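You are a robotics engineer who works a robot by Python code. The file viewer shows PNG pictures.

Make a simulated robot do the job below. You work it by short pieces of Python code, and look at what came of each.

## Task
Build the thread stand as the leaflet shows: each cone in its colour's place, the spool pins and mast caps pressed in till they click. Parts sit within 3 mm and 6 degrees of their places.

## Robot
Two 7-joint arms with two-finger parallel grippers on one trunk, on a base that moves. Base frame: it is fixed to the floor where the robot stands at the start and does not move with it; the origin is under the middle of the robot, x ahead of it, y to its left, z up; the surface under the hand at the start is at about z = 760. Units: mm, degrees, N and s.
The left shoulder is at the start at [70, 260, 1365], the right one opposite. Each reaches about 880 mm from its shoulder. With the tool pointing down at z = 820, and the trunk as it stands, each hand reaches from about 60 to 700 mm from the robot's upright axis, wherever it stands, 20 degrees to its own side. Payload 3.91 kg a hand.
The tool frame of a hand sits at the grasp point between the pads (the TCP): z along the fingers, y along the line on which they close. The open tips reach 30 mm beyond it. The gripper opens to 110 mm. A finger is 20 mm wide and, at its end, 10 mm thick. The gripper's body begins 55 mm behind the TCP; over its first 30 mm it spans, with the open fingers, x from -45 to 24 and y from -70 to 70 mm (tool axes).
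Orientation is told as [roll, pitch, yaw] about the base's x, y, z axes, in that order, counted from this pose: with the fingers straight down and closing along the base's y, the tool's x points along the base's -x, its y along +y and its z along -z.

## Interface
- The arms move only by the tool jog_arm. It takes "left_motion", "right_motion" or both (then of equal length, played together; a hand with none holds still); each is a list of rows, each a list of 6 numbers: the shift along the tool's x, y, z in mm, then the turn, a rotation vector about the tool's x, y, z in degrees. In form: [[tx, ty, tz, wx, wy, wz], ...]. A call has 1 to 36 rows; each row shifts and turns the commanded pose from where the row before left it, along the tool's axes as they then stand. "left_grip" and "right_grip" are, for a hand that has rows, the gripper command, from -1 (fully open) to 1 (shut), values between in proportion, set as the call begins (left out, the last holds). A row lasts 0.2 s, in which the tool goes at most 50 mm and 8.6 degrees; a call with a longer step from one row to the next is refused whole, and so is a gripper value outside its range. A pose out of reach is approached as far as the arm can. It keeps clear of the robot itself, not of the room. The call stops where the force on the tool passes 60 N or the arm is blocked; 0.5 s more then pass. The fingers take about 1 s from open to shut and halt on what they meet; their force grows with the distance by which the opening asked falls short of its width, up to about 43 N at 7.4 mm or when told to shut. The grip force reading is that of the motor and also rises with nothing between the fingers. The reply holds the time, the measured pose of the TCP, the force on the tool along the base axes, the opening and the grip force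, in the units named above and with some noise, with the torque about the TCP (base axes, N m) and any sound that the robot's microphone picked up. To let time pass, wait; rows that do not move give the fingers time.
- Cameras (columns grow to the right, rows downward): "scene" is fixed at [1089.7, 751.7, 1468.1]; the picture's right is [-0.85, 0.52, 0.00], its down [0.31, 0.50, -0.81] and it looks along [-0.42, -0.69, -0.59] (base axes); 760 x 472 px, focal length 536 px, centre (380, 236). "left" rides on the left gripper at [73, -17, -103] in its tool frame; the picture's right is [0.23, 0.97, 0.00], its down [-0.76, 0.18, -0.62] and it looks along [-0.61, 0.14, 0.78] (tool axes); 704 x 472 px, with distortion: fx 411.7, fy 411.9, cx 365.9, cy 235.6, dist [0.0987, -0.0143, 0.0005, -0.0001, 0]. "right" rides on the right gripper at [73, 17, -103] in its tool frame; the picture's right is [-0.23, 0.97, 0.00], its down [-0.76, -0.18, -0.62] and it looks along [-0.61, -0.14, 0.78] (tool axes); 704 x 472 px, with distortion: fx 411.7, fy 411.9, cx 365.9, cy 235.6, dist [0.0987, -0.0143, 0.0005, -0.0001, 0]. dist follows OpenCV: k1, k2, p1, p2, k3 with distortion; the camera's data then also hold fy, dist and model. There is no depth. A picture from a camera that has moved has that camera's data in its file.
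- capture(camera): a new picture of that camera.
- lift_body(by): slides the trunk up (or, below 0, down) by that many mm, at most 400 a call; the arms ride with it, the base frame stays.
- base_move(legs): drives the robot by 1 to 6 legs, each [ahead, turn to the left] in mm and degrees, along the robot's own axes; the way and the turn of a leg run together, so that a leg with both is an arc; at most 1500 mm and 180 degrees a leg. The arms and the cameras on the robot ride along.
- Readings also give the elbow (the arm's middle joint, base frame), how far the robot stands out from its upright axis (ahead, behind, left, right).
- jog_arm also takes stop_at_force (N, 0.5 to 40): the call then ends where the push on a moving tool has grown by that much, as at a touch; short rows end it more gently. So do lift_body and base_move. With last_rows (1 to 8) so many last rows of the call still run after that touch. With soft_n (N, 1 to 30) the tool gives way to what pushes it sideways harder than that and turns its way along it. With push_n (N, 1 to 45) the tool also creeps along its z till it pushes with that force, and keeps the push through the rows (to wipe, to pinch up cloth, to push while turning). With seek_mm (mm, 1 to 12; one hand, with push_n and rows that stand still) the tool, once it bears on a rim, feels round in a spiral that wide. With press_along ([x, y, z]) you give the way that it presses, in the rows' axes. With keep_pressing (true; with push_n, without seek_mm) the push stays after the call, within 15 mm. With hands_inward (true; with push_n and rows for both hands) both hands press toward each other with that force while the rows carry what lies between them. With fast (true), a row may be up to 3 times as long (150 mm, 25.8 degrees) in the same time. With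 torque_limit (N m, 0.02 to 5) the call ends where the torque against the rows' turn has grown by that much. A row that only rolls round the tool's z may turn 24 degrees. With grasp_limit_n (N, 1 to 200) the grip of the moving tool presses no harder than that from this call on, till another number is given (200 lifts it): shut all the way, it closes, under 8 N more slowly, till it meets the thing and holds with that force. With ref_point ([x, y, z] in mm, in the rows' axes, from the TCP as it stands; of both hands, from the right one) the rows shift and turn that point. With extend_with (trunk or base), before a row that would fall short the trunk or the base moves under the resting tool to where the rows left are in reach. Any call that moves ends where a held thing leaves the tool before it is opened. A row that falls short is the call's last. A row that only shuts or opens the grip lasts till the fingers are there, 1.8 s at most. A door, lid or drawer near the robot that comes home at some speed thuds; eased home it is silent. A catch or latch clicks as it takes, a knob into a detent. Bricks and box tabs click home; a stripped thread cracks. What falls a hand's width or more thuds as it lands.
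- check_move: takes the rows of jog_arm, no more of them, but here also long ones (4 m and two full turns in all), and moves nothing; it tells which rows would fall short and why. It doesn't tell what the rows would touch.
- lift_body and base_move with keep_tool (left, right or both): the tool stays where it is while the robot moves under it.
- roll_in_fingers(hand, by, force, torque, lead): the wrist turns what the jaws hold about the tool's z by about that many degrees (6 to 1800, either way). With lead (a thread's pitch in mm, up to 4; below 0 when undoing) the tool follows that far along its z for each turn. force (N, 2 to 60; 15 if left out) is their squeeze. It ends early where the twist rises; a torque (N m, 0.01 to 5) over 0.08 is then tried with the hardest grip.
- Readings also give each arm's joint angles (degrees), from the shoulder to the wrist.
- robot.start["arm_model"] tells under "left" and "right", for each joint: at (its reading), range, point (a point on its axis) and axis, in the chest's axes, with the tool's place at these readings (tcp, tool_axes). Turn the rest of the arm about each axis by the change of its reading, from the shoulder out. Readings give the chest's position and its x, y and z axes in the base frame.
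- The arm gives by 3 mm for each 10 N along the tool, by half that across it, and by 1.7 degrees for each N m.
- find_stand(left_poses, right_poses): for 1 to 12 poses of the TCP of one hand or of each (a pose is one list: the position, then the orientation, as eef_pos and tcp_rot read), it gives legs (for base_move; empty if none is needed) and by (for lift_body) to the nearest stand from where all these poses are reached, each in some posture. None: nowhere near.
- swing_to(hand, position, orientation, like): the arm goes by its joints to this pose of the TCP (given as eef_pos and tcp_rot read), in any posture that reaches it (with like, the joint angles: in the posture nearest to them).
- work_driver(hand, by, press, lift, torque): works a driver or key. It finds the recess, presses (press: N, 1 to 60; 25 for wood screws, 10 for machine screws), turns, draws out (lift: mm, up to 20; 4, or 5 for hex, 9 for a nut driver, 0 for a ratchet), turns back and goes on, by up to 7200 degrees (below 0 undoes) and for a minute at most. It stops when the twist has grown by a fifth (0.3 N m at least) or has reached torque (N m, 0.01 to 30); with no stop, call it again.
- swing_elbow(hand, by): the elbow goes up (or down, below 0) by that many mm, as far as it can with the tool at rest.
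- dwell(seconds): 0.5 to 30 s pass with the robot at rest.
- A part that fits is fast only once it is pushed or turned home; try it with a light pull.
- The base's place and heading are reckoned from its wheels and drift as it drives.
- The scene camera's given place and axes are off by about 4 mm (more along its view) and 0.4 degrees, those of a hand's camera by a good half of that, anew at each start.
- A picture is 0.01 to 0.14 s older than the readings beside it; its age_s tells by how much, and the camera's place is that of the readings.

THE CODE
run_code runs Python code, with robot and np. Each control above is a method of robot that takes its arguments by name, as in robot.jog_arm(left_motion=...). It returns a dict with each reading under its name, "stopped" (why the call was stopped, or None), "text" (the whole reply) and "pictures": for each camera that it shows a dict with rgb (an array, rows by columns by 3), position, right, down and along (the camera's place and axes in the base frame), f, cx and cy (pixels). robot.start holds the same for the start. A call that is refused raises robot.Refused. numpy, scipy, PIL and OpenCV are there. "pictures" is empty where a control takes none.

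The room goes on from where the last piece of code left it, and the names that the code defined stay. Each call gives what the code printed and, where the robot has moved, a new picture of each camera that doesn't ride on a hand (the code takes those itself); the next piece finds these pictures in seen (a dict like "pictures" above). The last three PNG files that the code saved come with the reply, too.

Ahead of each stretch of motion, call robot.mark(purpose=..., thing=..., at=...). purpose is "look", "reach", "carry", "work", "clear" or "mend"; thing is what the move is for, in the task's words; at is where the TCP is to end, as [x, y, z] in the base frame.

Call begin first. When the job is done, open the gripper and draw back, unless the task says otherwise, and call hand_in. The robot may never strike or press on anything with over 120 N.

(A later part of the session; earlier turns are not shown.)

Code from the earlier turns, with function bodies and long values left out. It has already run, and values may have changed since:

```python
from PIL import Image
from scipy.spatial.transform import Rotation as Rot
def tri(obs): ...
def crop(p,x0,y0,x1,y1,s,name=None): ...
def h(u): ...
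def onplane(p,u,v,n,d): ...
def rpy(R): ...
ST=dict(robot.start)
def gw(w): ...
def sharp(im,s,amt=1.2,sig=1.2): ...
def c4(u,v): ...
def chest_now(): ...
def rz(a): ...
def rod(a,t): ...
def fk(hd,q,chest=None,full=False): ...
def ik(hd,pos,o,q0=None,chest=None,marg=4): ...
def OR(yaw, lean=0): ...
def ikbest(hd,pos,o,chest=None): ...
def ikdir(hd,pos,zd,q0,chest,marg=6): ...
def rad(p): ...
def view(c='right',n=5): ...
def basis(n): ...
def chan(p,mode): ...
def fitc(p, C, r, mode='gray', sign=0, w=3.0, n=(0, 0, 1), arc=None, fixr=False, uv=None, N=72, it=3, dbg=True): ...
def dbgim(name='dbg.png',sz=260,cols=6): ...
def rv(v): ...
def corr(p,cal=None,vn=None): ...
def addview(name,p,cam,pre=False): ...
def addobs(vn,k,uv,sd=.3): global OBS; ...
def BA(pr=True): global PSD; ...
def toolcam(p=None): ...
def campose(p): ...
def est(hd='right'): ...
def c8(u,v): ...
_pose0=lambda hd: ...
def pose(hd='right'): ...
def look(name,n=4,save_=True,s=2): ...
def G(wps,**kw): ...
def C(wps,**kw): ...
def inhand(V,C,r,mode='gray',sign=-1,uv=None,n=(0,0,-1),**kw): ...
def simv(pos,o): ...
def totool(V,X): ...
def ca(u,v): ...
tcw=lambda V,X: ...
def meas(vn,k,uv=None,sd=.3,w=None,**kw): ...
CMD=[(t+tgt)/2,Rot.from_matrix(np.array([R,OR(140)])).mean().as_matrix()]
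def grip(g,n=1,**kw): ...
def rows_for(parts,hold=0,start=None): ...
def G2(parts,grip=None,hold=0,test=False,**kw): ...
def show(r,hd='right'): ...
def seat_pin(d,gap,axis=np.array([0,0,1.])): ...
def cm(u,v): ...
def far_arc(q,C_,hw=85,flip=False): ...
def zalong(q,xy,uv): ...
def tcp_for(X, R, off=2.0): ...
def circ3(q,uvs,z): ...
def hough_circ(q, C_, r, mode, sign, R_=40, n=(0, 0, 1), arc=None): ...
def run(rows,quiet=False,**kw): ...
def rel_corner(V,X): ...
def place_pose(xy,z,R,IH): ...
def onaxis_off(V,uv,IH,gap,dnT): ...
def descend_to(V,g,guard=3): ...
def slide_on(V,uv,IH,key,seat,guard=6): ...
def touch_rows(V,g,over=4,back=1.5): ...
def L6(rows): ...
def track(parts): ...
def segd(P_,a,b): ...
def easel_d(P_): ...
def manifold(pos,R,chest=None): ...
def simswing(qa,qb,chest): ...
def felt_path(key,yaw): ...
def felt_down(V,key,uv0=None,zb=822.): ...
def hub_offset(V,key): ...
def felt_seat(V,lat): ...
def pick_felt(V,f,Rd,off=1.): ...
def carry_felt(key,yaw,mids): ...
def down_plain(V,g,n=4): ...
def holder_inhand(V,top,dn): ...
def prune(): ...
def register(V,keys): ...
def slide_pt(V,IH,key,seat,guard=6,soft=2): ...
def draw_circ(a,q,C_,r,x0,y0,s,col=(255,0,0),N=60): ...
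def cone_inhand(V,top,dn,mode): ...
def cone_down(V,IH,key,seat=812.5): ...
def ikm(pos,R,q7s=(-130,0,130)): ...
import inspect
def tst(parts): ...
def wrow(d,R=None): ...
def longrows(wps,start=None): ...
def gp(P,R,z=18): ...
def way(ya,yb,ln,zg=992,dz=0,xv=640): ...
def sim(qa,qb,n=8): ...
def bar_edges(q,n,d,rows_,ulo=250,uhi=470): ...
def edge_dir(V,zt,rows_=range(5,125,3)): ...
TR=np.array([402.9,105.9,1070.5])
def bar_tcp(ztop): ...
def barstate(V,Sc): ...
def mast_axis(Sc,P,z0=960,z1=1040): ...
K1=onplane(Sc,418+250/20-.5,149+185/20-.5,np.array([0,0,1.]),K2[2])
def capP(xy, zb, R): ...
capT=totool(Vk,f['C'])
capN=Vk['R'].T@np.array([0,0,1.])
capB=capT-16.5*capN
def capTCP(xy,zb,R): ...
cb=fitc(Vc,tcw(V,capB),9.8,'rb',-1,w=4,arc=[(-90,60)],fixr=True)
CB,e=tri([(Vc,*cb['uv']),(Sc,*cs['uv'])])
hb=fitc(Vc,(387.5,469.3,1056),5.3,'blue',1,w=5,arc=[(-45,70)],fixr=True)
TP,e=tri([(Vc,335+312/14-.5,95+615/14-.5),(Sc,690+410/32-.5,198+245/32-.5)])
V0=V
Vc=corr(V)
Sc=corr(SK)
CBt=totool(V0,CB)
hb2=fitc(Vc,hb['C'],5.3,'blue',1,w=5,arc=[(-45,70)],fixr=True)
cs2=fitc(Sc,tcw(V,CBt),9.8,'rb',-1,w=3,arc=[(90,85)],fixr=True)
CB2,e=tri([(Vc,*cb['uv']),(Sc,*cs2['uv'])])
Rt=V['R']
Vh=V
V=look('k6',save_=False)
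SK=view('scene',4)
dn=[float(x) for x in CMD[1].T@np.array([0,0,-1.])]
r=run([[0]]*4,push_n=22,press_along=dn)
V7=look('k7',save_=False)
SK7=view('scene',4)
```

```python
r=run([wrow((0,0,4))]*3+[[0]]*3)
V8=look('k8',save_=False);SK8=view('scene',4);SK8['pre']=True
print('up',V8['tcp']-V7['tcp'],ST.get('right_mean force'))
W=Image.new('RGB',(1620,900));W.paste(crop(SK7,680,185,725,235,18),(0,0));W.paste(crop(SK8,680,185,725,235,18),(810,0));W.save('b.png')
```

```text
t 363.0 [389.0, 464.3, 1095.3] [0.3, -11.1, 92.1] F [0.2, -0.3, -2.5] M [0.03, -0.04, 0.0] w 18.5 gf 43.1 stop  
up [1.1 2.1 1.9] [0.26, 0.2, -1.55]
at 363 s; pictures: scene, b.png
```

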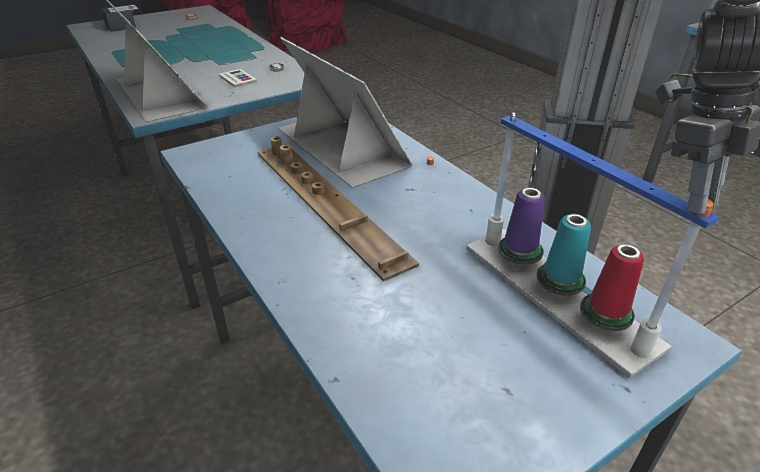

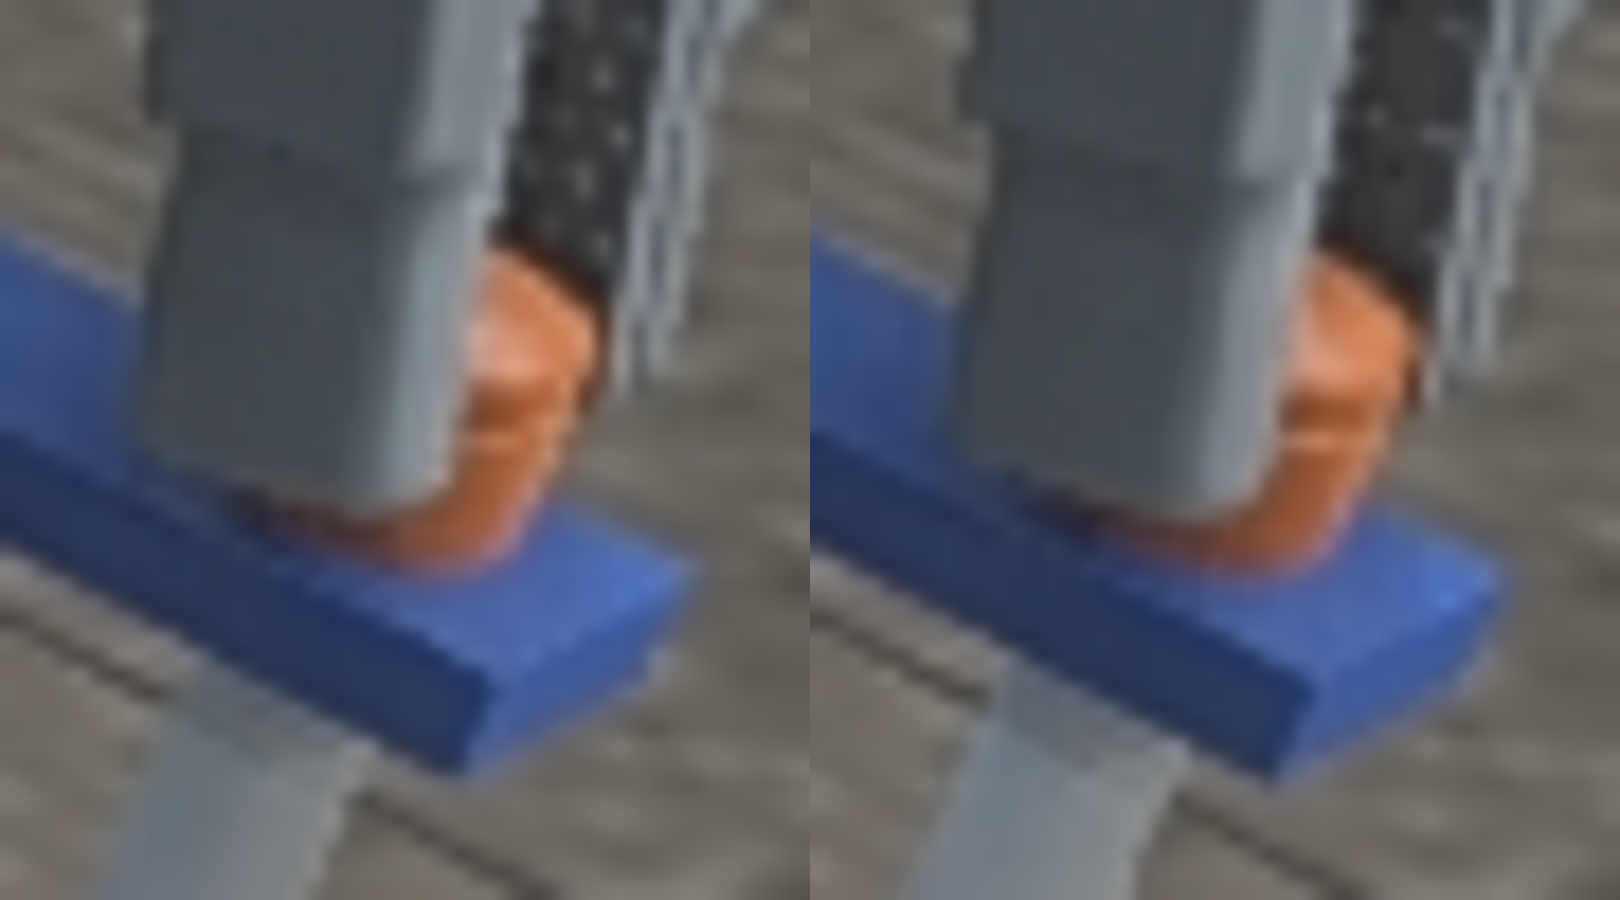

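```python
robot.mark(purpose='clear',thing='mast cap',at=[440,450,1125])
r=grip(gw(44))
V9=look('k9',save_=False);print(fitc(corr(V9),tcw(V9,capT),9.8,'red',-1,w=6,fixr=True,arc=[(-90,55),(90,55)]))
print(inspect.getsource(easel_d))
for yaw,l_ in ((135,0),(135,6),(110,6),(110,0)):
    R_=OR(yaw,l_);print(yaw,l_);manifold(capP(K1,761,R_),R_)
for yaw,l_ in ((100,0),(100,4),(100,8),(80,0),(80,4),(120,4)):
    R_=OR(yaw,l_)
    print(yaw,l_,[(lambda s:(s[0].round().tolist(),round(s[1],1)))(ik('right',capP(TR,z,R_),R_,[100,19,-122,139,-69,-5,146],marg=1)) for z in (1080,1092)])
```

```text
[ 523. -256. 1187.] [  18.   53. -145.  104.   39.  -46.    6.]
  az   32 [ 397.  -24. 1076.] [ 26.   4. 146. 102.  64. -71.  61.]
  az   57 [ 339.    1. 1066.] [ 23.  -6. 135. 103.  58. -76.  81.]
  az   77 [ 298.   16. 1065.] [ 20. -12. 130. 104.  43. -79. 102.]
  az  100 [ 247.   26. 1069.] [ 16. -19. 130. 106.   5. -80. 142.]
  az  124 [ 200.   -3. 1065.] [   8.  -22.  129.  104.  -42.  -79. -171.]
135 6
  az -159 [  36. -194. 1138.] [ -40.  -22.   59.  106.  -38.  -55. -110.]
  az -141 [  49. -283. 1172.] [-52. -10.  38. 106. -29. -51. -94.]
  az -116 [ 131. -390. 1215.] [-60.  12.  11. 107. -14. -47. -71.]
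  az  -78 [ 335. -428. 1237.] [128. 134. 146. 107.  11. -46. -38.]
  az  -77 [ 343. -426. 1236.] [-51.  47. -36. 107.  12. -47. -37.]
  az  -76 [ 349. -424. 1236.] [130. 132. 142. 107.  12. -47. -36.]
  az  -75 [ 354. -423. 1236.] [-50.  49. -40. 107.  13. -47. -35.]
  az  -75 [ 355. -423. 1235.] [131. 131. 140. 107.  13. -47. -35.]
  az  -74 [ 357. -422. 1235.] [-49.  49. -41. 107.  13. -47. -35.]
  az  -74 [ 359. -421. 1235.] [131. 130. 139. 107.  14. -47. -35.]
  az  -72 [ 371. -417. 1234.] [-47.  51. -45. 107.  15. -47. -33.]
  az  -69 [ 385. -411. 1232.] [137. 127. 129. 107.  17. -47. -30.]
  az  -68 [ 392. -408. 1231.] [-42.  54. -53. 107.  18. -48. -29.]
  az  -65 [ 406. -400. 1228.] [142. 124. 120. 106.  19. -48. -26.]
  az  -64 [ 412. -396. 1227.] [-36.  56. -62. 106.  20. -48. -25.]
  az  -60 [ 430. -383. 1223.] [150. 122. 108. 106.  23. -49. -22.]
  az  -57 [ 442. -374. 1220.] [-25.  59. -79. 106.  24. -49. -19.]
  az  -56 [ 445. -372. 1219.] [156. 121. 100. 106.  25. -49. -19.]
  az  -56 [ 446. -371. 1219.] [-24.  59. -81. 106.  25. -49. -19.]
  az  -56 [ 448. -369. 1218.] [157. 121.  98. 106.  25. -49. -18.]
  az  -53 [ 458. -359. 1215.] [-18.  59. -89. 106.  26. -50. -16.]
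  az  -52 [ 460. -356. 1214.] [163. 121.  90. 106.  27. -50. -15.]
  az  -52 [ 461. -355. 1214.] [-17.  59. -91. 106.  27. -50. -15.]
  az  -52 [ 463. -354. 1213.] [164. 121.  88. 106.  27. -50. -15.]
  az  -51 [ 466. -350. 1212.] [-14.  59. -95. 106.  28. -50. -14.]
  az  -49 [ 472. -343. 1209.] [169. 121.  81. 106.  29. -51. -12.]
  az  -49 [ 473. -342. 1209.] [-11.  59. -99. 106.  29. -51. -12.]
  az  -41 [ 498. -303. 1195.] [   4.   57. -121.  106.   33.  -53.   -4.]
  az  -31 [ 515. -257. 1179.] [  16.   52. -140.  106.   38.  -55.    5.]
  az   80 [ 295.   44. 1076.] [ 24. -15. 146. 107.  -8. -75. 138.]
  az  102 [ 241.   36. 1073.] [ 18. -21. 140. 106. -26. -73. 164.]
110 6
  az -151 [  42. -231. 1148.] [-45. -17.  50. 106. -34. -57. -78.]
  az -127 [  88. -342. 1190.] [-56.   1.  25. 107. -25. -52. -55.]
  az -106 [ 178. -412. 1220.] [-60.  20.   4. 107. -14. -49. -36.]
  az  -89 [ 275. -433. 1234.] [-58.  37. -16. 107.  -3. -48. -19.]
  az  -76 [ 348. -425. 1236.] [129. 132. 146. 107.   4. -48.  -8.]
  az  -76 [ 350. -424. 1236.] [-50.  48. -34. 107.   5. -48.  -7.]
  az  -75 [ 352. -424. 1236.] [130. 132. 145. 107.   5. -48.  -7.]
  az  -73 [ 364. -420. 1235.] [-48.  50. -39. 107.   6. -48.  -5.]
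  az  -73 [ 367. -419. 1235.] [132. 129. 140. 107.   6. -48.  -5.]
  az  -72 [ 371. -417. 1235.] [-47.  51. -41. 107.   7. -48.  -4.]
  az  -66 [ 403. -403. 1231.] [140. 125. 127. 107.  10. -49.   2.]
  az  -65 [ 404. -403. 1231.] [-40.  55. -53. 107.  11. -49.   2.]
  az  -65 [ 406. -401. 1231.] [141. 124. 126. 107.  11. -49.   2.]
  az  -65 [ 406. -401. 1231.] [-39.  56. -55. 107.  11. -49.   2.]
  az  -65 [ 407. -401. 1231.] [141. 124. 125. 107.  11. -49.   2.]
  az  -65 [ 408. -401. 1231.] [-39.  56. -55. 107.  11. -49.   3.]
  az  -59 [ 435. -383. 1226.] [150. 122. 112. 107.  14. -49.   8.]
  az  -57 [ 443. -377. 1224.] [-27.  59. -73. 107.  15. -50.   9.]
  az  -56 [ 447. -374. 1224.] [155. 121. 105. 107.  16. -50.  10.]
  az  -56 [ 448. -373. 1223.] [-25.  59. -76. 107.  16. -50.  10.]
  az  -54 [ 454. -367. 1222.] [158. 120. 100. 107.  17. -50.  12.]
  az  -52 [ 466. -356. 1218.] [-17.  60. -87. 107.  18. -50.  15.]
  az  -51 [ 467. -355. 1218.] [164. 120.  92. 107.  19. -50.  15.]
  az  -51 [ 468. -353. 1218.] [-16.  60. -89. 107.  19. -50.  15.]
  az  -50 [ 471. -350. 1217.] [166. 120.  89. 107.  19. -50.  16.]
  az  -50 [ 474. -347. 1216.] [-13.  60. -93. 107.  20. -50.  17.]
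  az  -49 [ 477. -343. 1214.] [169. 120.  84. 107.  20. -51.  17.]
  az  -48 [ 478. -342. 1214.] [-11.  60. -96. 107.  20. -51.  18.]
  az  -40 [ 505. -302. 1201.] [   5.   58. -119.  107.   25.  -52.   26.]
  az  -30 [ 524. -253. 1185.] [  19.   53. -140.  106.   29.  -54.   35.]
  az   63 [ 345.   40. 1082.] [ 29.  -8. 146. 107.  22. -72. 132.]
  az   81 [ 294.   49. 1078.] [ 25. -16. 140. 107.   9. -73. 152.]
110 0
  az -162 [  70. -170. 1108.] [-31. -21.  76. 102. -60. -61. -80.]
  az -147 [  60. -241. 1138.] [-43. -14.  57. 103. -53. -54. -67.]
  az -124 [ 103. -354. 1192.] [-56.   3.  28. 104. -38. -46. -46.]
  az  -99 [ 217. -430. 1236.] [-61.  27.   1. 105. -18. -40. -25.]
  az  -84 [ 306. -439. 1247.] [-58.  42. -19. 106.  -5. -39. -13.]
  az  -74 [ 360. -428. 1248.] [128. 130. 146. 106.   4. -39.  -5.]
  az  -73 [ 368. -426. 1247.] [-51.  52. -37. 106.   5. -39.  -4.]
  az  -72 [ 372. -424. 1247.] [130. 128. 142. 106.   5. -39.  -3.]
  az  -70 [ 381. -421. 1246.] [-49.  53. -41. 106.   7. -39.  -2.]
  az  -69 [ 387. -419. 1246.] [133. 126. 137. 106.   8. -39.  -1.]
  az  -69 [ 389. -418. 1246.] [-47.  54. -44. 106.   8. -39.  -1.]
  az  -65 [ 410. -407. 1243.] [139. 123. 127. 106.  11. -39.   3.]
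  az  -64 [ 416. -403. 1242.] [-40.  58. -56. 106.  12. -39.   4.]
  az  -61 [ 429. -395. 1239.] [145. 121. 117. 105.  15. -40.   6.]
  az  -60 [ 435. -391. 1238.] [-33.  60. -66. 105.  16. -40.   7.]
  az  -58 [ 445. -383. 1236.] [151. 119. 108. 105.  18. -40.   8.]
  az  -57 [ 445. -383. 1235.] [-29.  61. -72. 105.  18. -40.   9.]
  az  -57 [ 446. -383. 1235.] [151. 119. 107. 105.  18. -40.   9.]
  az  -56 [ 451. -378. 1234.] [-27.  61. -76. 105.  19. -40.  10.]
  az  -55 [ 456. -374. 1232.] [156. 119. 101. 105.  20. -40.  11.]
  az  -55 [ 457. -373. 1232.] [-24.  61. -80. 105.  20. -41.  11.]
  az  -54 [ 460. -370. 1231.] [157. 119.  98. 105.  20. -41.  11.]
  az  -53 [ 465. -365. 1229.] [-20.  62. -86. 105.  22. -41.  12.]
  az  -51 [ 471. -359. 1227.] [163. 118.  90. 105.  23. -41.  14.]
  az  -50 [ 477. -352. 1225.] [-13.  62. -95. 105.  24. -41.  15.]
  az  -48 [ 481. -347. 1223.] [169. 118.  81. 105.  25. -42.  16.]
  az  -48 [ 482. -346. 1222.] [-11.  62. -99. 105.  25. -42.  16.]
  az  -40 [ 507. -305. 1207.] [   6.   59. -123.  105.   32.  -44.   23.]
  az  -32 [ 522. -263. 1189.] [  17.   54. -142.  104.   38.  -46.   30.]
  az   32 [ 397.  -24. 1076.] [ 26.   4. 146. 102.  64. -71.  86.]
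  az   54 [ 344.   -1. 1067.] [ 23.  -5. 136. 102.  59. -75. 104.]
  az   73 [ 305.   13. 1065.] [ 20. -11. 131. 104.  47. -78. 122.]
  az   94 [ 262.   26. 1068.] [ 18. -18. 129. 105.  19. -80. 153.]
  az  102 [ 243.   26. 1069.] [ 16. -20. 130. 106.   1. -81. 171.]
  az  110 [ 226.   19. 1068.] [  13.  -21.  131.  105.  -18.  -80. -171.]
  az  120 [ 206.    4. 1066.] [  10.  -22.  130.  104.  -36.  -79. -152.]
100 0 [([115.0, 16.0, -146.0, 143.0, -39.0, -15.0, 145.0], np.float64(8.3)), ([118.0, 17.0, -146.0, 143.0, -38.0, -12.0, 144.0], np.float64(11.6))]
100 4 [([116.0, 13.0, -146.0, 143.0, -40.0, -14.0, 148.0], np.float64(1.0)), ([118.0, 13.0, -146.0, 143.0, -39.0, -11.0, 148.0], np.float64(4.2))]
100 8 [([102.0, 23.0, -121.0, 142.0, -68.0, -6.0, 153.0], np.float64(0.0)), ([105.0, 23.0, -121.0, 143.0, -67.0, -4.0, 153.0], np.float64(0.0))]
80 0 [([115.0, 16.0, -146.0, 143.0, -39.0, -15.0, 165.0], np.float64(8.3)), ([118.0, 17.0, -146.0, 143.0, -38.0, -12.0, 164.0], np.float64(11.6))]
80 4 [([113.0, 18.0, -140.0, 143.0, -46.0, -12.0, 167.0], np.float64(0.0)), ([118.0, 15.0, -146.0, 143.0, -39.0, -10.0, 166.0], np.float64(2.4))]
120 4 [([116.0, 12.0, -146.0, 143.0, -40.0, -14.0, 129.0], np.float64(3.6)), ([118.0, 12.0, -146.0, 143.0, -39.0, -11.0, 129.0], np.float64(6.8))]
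at 364 s; pictures: scene
```

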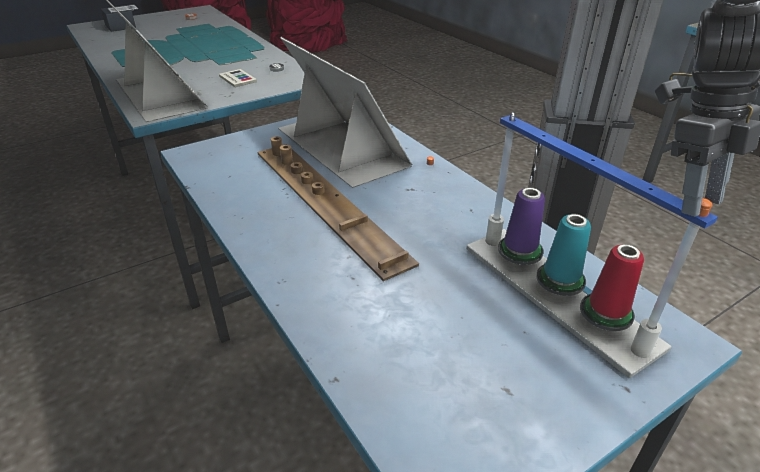

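```python
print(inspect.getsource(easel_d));print(fitc(corr(V9),tcw(V9,capT),9.8,'red',-1,w=6,fixr=True,arc=[(-90,55),(90,55)]))
HP=np.array([(x,y,z) for x in (-45,24) for y in (-72,72) for z in (-55,-85)]+[(x,y,z) for x in (-45,35) for y in (-72,72) for z in (-130,)]+[(-80,y,z) for y in (-25,25) for z in (-75,-130)]+[(x,y,z) for x in (55,100) for y in (-8,42) for z in (-85,-130)]+[(x,y,30) for x in (-10,10) for y in (-33,33)],float)
def segd(P,a,b):
    a=np.array(a,float);b=np.array(b,float);t=np.clip((P-a)@(b-a)/((b-a)@(b-a)),0,1);return np.linalg.norm(P-a-np.outer(t,b-a),axis=1)
def stand_d(P):
    return np.minimum.reduce([segd(P,(403,106,770),(403,106,1072))-10,segd(P,(389,469,770),(389,469,1072))-10,segd(P,(403,92,1052),(388,483,1052))-14,segd(P,(400,182,905),(392,392,905))-45])
def clear(parts):
    rows=rows_for(parts);p,R=CMD;q=np.array(ST['right_joint angles'])
    for i,r_ in enumerate(rows):
        p=p+R@r_[:3];R=R@rv(r_[3:]);q,e=ik('right',p,R,q,marg=1);pt=fk('right',q,full=True)[2]
        P=p+HP@R.T;A=np.vstack([np.linspace(pt[1],pt[3],8),np.linspace(pt[3],pt[4],6),np.linspace(pt[4],p-R[:,2]*130,4)])
        print(i,p.round(),'hand',round(min(easel_d(x) for x in P)),round(stand_d(P).min()),'arm',round(min(easel_d(x) for x in A)),round(stand_d(A).min()),q.round(),round(e))
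l2=10;Rk=OR(125,l2);t0=CMD[0].copy()
parts=[([(t0+[0,0,34],None),((480,420,1120),OR(95,-8)),((580,200,1050),OR(105,0)),((520,-40,950),OR(115,4)),((370,-190,875),OR(122,8)),(capP(K1,815,Rk),Rk),(capP(K1,795,Rk),Rk)],dict(step=46,blend=[12,80,120,100,60,14]))]
print(tst(parts));clear(parts)
```

```text
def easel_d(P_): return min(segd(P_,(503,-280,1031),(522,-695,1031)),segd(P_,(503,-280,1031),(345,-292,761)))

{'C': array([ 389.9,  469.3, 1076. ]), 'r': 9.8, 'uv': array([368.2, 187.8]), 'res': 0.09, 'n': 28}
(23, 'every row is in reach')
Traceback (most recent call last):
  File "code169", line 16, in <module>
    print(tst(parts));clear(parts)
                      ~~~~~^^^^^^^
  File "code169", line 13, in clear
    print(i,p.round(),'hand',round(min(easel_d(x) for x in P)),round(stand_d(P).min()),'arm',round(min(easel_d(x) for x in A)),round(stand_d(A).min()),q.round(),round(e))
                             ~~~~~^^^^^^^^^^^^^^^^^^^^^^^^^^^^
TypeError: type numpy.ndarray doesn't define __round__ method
at 364 s; pictures: scene
```

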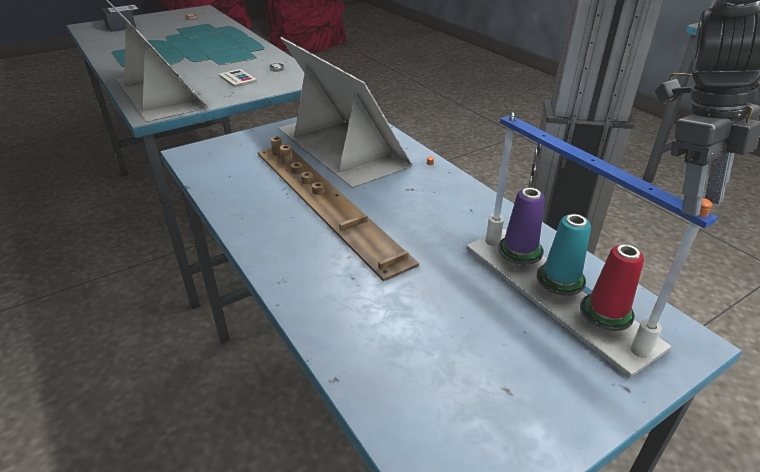

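```python
EB=np.array([[345+(503-345)*s+19*t,-292+12*s-415*t,761+270*s] for s in np.linspace(0,1,32) for t in np.linspace(0,1,42)])
from scipy.spatial import cKDTree
ET=cKDTree(EB)
def clear(parts):
    rows=rows_for(parts);p,R=CMD;q=np.array(ST['right_joint angles'])
    for i,r_ in enumerate(rows):
        p=p+R@r_[:3];R=R@rv(r_[3:]);q,e=ik('right',p,R,q,marg=1);pt=fk('right',q,full=True)[2]
        P=p+HP@R.T;A=np.vstack([np.linspace(pt[1],pt[3],8),np.linspace(pt[3],pt[4],6),np.linspace(pt[4],p-R[:,2]*130,4)])
        print(i,p.round(),'hand',round(ET.query(P)[0].min()),round(stand_d(P).min()),'arm',round(ET.query(A)[0].min()),round(stand_d(A).min()),q.round(),round(e))
clear(parts)
```

```text
0 [ 389.  463. 1117.] hand 655 27 arm 490 165 [  94.   -2. -108.   75.  -64.    3.  125.] 0
1 [ 423.  447. 1126.] hand 639 17 arm 490 180 [  95.    3. -109.   76.  -65.    5.  121.] 0
2 [ 460.  424. 1120.] hand 615 39 arm 490 192 [  95.    7. -110.   78.  -64.    6.  117.] 0
3 [ 489.  392. 1111.] hand 580 56 arm 489 198 [  95.   12. -112.   82.  -64.    5.  114.] 0
4 [ 510.  354. 1099.] hand 541 71 arm 486 198 [  95.   18. -113.   87.  -63.    4.  111.] 0
5 [ 527.  316. 1087.] hand 502 85 arm 481 198 [  95.   23. -115.   92.  -63.    2.  109.] 0
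6 [ 544.  276. 1074.] hand 463 91 arm 475 198 [  95.   27. -117.   96.  -63.    1.  106.] 0
7 [ 556.  236. 1060.] hand 423 88 arm 468 196 [  94.   32. -119.  100.  -62.   -2.  103.] 0
8 [ 562.  194. 1045.] hand 383 81 arm 459 190 [  93.   37. -121.  104.  -61.   -4.  100.] 0
9 [ 562.  153. 1030.] hand 340 72 arm 448 178 [  92.   41. -123.  109.  -60.   -8.   97.] 0
10 [ 557.  112. 1013.] hand 298 60 arm 414 159 [  90.   45. -125.  113.  -59.  -13.   95.] 0
11 [548.  72. 997.] hand 255 47 arm 371 146 [  88.   49. -127.  117.  -57.  -18.   92.] 0
12 [537.  32. 980.] hand 213 51 arm 329 140 [  85.   53. -129.  120.  -55.  -23.   89.] 0
13 [523.  -7. 963.] hand 172 59 arm 288 140 [  82.   57. -131.  123.  -53.  -29.   84.] 0
14 [504. -43. 947.] hand 135 65 arm 250 147 [  77.   59. -133.  125.  -49.  -35.   80.] 0
15 [480. -77. 931.] hand 103 82 arm 217 161 [  72.   61. -135.  127.  -44.  -41.   76.] 0
16 [ 452. -108.  916.] hand 79 97 arm 192 180 [  65.   62. -137.  128.  -38.  -48.   71.] 0
17 [ 422. -138.  901.] hand 65 125 arm 174 201 [  57.   62. -137.  128.  -30.  -54.   64.] 0
18 [ 392. -168.  886.] hand 51 161 arm 160 230 [  49.   62. -138.  127.  -16.  -60.   52.] 0
19 [ 363. -198.  873.] hand 48 193 arm 141 268 [  39.   62. -141.  125.    5.  -63.   34.] 0
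20 [ 333. -229.  862.] hand 65 228 arm 134 307 [  29.   58. -145.  122.   30.  -65.   16.] 0
21 [ 304. -261.  851.] hand 51 266 arm 131 346 [  20.   54. -146.  118.   49.  -65.    3.] 0
22 [ 300. -265.  831.] hand 44 277 arm 122 353 [  19.   53. -144.  113.   42.  -64.   10.] 0
at 364 s; pictures: none, as the robot has not moved
```

```python
parts=[([(t0+[0,0,36],None),((485,420,1122),OR(95,-8)),((590,200,1050),OR(105,0)),((530,-40,950),OR(115,4)),((355,-180,875),OR(122,8)),(capP(K1,817,Rk),Rk),(capP(K1,795,Rk),Rk)],dict(step=46,blend=[12,80,120,100,60,14]))]
robot.mark(purpose='reach',thing='mast cap',at=[float(x) for x in capP(K1,761,Rk)])
r=G2(parts,hold=2)
V=look('k10');Vc=corr(V);print(V['tcp'],rpy(V['R']),ST['right_elbow'],ST['right_joint angles'])
f=fitc(Vc,K1,9.8,'red',-1,w=10);print(f,totool(V,f['C']))
SK=view('scene',4);SK['pre']=True;crop(SK,675,185,725,235,18,'b.png')
```

```text
t 368.9 [298.5, -263.7, 831.2] [0.2, 9.9, 125.1] F [0.2, -0.2, -0.1] M [-0.05, 0.01, -0.01] w 44.4 gf 0.1 stop  
[ 299.3 -265.   832.4] [  0.2   9.9 125.1] [499.4, -308.6, 1204.3] [3.6, 58.8, -120.8, 114.0, 38.2, -61.5, -1.1]
{'C': array([ 304.9, -266.4,  777.5]), 'r': 9.83, 'uv': array([361.2, 151.6]), 'res': 0.04, 'n': 72} [-5.1 -4.  54.9]
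at 369 s; pictures: scene, r.png, b.png
```

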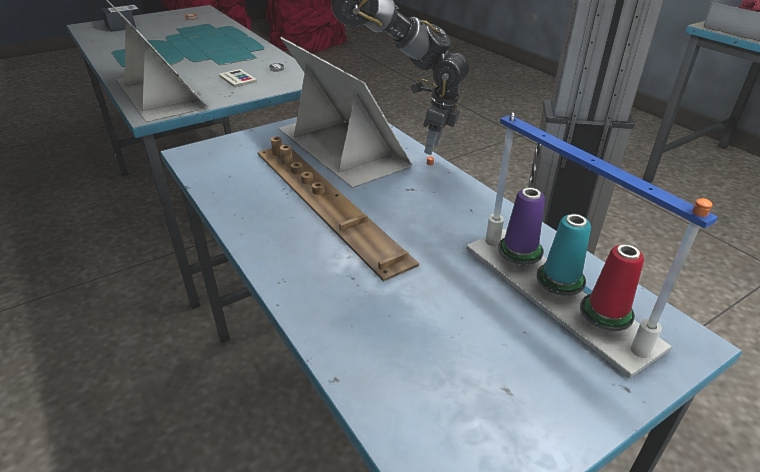

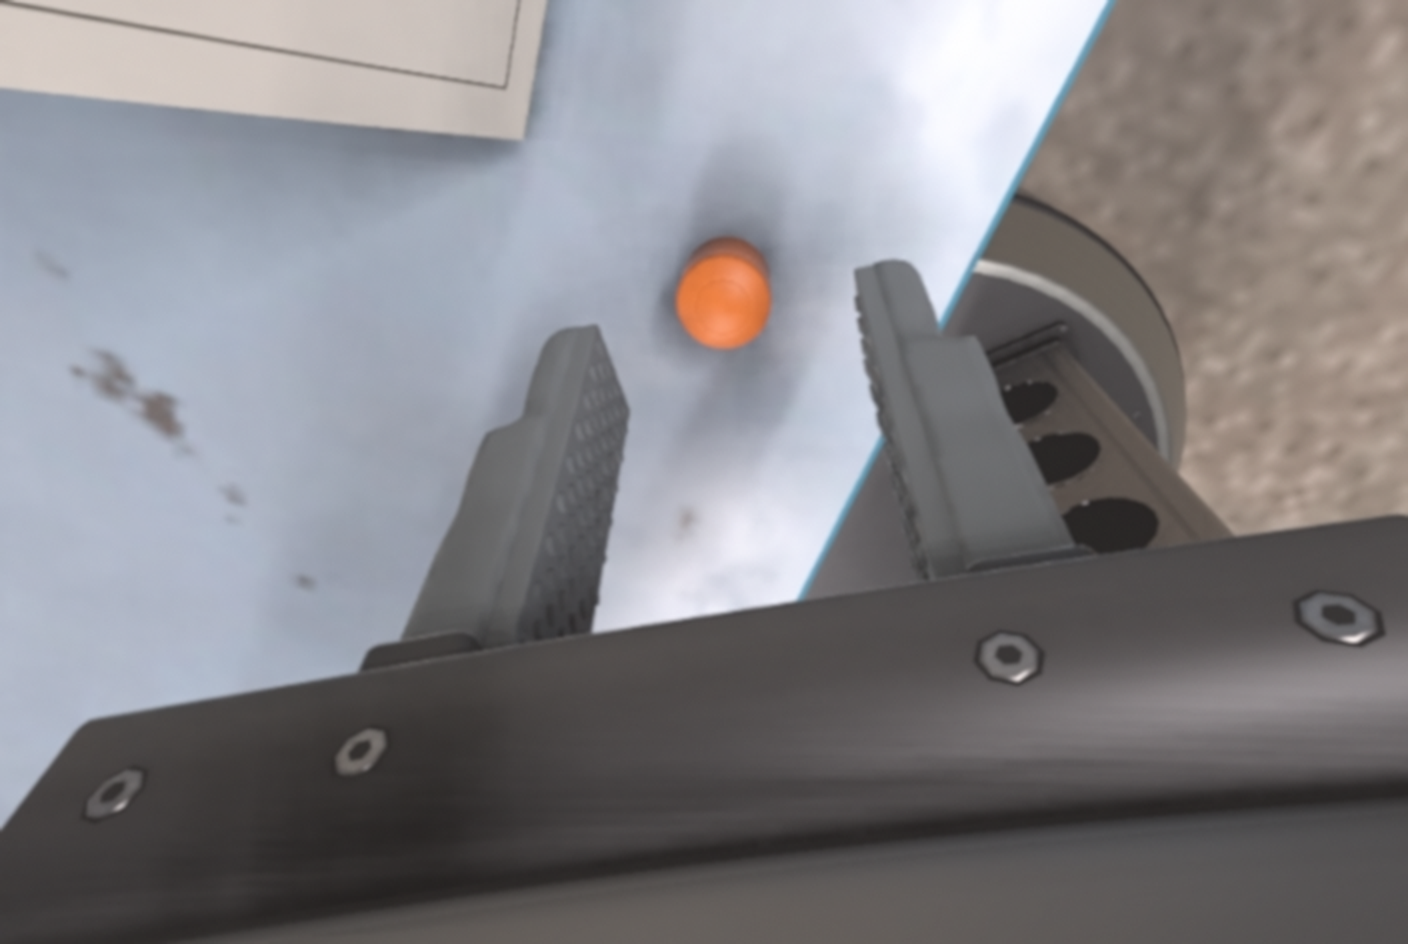

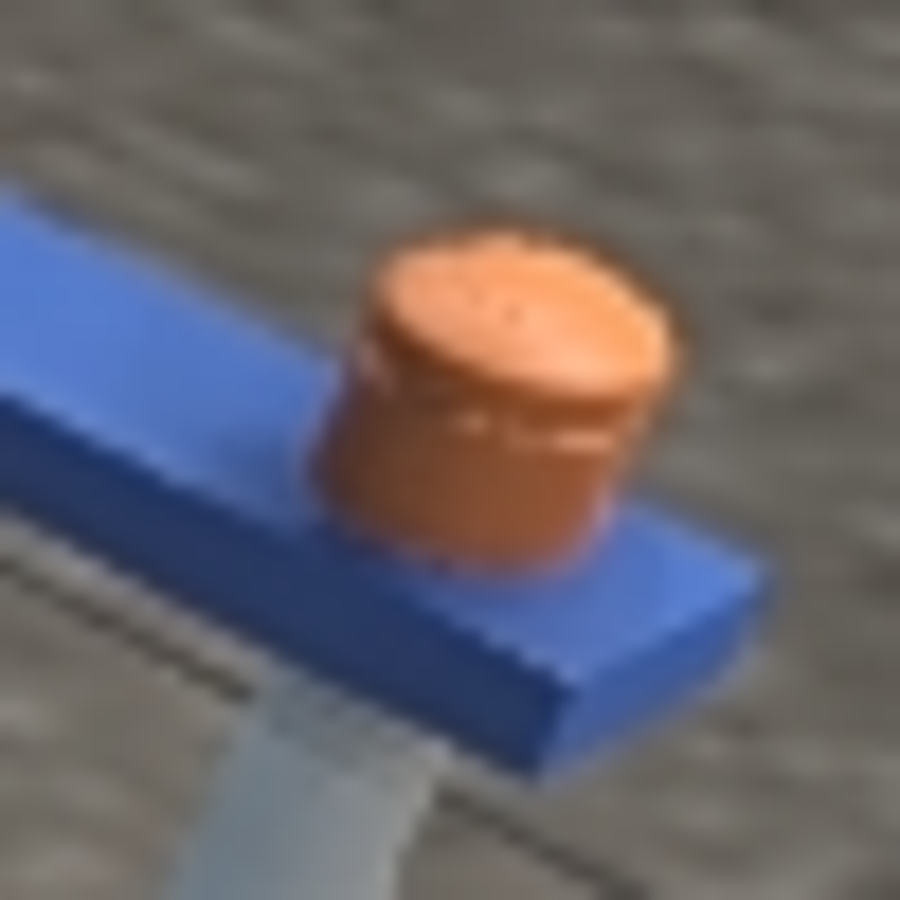

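```python
Kc=f['C'].copy();d=capP(Kc,760.3,V['R'])-V['tcp'];c0=CMD[0].copy();print(d,onplane(Vc,262,70,np.array([0,0,1.]),763))
r=G2([([(c0+[d[0],d[1],-12],None),(c0+d,None)],dict(step=12,blend=[8]))],hold=2)
V=look('k11');Vc=corr(V);print(V['tcp'],tcw(V,np.array([0,0,30.])),ST['right_elbow'])
f=fitc(Vc,Kc,9.8,'red',-1,w=8);print(f,totool(V,f['C']),f['C']-tcw(V,np.array([0,0,26.])))
```

```text
[  3.1   2.3 -36.5] [ 354.7 -277.6  763. ]
t 370.4 [301.8, -264.5, 795.9] [0.2, 9.8, 125.1] F [-0.3, -0.5, 0.1] M [-0.01, -0.01, -0.02] w 44.4 gf 0.0 stop  
[ 302.3 -264.7  796. ] [ 305.2 -268.9  766.4] [499.6, -299.8, 1193.1]
{'C': array([ 302.6, -265.7,  777.5]), 'r': 9.88, 'uv': array([370.3, 190.3]), 'res': 0.04, 'n': 71} [-2.2  0.3 18.4] [-2.2  2.6  7.2]
at 370 s; pictures: scene, r.png
```

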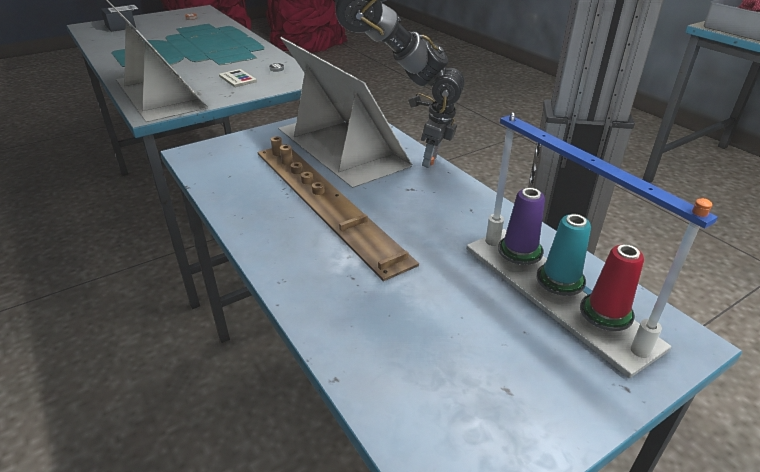

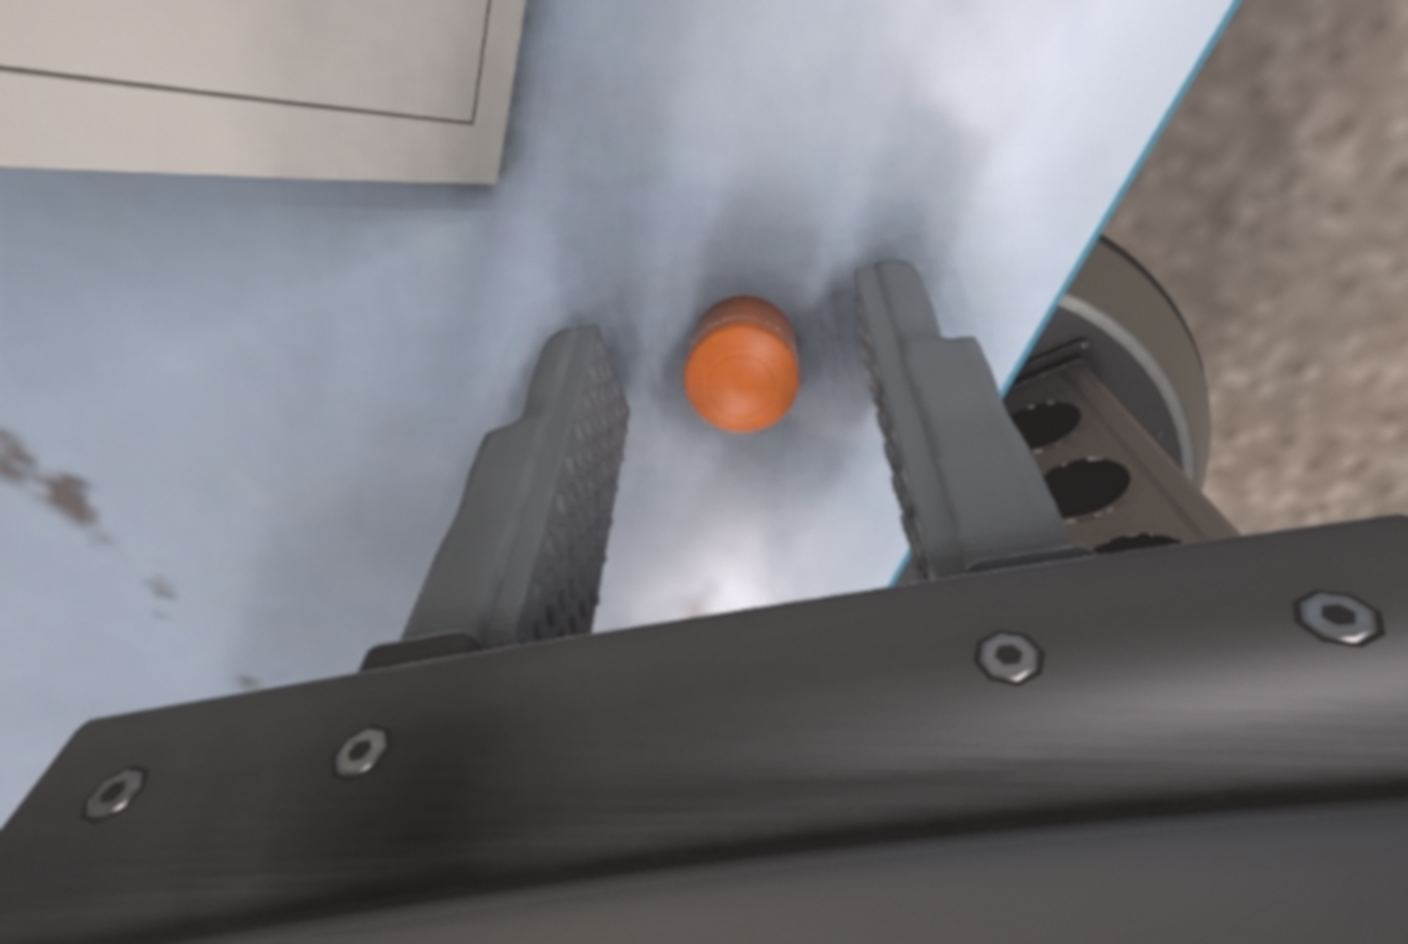

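```python
r=grip(1)
Vk=look('k12',save_=False);Vc=corr(Vk)
f=fitc(Vc,f['C'],9.8,'red',-1,w=6,arc=[(-90,55),(90,55)],fixr=True);fb=fitc(Vc,f['C']-[0,0,16.5],9.8,'rb',-1,w=4,arc=[(-90,50)],fixr=True)
capT=totool(Vk,f['C']);capN=Vk['R'].T@np.array([0,0,1.]);capB=capT-16.5*capN;print(f,fb,capT,capB,totool(Vk,fb['C']),ST['right_width'])
def Ry_(y):return Rot.from_euler('z',y-rpy(Vk['R'])[2],degrees=True).as_matrix()@Vk['R']
c0=CMD[0].copy();Rp_=Ry_(100)
parts=[([(c0+[0,0,40],None),((350,-180,868),Ry_(120)),((520,-50,945),Ry_(110)),((570,90,1040),Ry_(102)),(capTCP((490,108),1094,Rp_),Rp_),(capTCP(TR,1094,Rp_),None),(capTCP(TR,1087,Rp_),None)],dict(step=44,blend=[20,80,100,70,45,4]))]
print(tst(parts));clear(parts)
```

```text
t 371.2 [301.9, -264.5, 795.8] [0.2, 9.8, 125.1] F [-0.5, 0.4, 0.5] M [0.0, 0.0, 0.02] w 18.4 gf 43.1 stop  
{'C': array([ 303.5, -265.1,  777.5]), 'r': 9.8, 'uv': array([367.6, 191. ]), 'res': 0.19, 'n': 44} {'C': array([ 303.4, -265.6,  761. ]), 'r': 9.8, 'uv': array([369.5, 173.2]), 'res': 0.08, 'n': 20} [-2.2 -0.7 18.2] [-5.  -0.7 34.5] [-4.6 -0.4 34.6] 18.4
(18, 'every row is in reach')
0 [ 303. -263.  816.] hand 40 275 arm 135 357 [   4.   58. -118.  111.   31.  -60.    5.] 0
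1 [ 316. -239.  844.] hand 61 245 arm 140 323 [   7.   62. -116.  118.   27.  -64.    6.] 0
2 [ 337. -205.  859.] hand 64 205 arm 136 280 [  13.   64. -110.  122.    2.  -67.   25.] 0
3 [ 364. -174.  873.] hand 64 169 arm 153 230 [  22.   64. -106.  125.  -31.  -65.   53.] 0
4 [ 393. -147.  887.] hand 73 137 arm 182 191 [  31.   62. -105.  126.  -51.  -60.   73.] 0
5 [ 425. -123.  902.] hand 85 104 arm 194 171 [  38.   62. -103.  127.  -61.  -54.   81.] 0
6 [457. -98. 917.] hand 97 83 arm 210 158 [  44.   62. -101.  126.  -67.  -47.   85.] 0
7 [486. -71. 933.] hand 118 68 arm 233 148 [ 50.  62. -99. 124. -72. -41.  88.] 0
8 [511. -42. 951.] hand 146 57 arm 263 140 [ 55.  61. -97. 123. -77. -34.  91.] 0
9 [531. -11. 972.] hand 182 67 arm 299 140 [ 60.  58. -95. 120. -81. -28.  94.] 0
10 [546.  23. 994.] hand 221 55 arm 339 148 [ 67.  55. -97. 118. -83. -23.  97.] 0
11 [ 556.   56. 1019.] hand 262 58 arm 379 158 [  75.   52. -101.  116.  -83.  -17.  101.] 0
12 [ 552.   85. 1050.] hand 300 64 arm 416 170 [  83.   48. -105.  117.  -83.  -11.  107.] 0
13 [ 531.   99. 1083.] hand 327 71 arm 440 177 [  90.   44. -108.  122.  -83.   -6.  116.] 0
14 [ 500.  105. 1113.] hand 348 54 arm 458 184 [  94.   41. -109.  129.  -83.   -2.  126.] 0
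15 [ 461.  108. 1128.] hand 364 25 arm 469 183 [  96.   36. -108.  135.  -83.    0.  137.] 0
16 [ 418.  107. 1129.] hand 370 22 arm 475 177 [  95.   29. -107.  141.  -82.    0.  150.] 0
17 [ 402.  107. 1122.] hand 369 28 arm 475 169 [  94.   27. -107.  142.  -82.   -1.  154.] 0
at 371 s; pictures: scene
```

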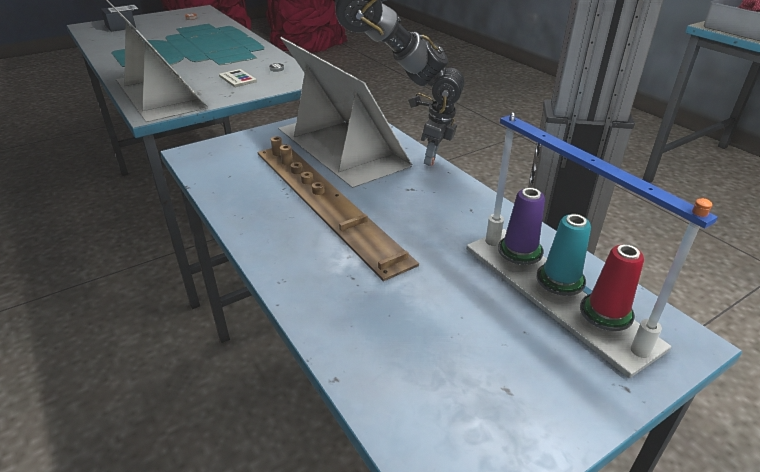

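```python
robot.mark(purpose='carry',thing='mast cap',at=[float(x) for x in capTCP(TR,1057,Rp_)])
r=G2(parts,hold=2)
V=look('k13');SK=view('scene',8);SK['pre']=True;print(V['tcp'],rpy(V['R']),tcw(V,capB),ST['right_joint angles'])
crop(V,335,105,405,225,8,'a.png');crop(SK,496,88,534,132,22,'b.png')
```

```text
t 375.7 [404.8, 105.3, 1123.6] [0.0, 9.7, 100.1] F [0.0, 0.0, -0.9] M [0.01, -0.01, 0.02] w 18.4 gf 43.4 stop  
[ 404.2  104.7 1123.5] [  0.    9.7 100.1] [ 405.   103.9 1088.7] [101.9, 23.9, -118.8, 142.1, -70.8, -2.7, 152.6]
at 376 s; pictures: scene, r.png, a.png, b.png
```

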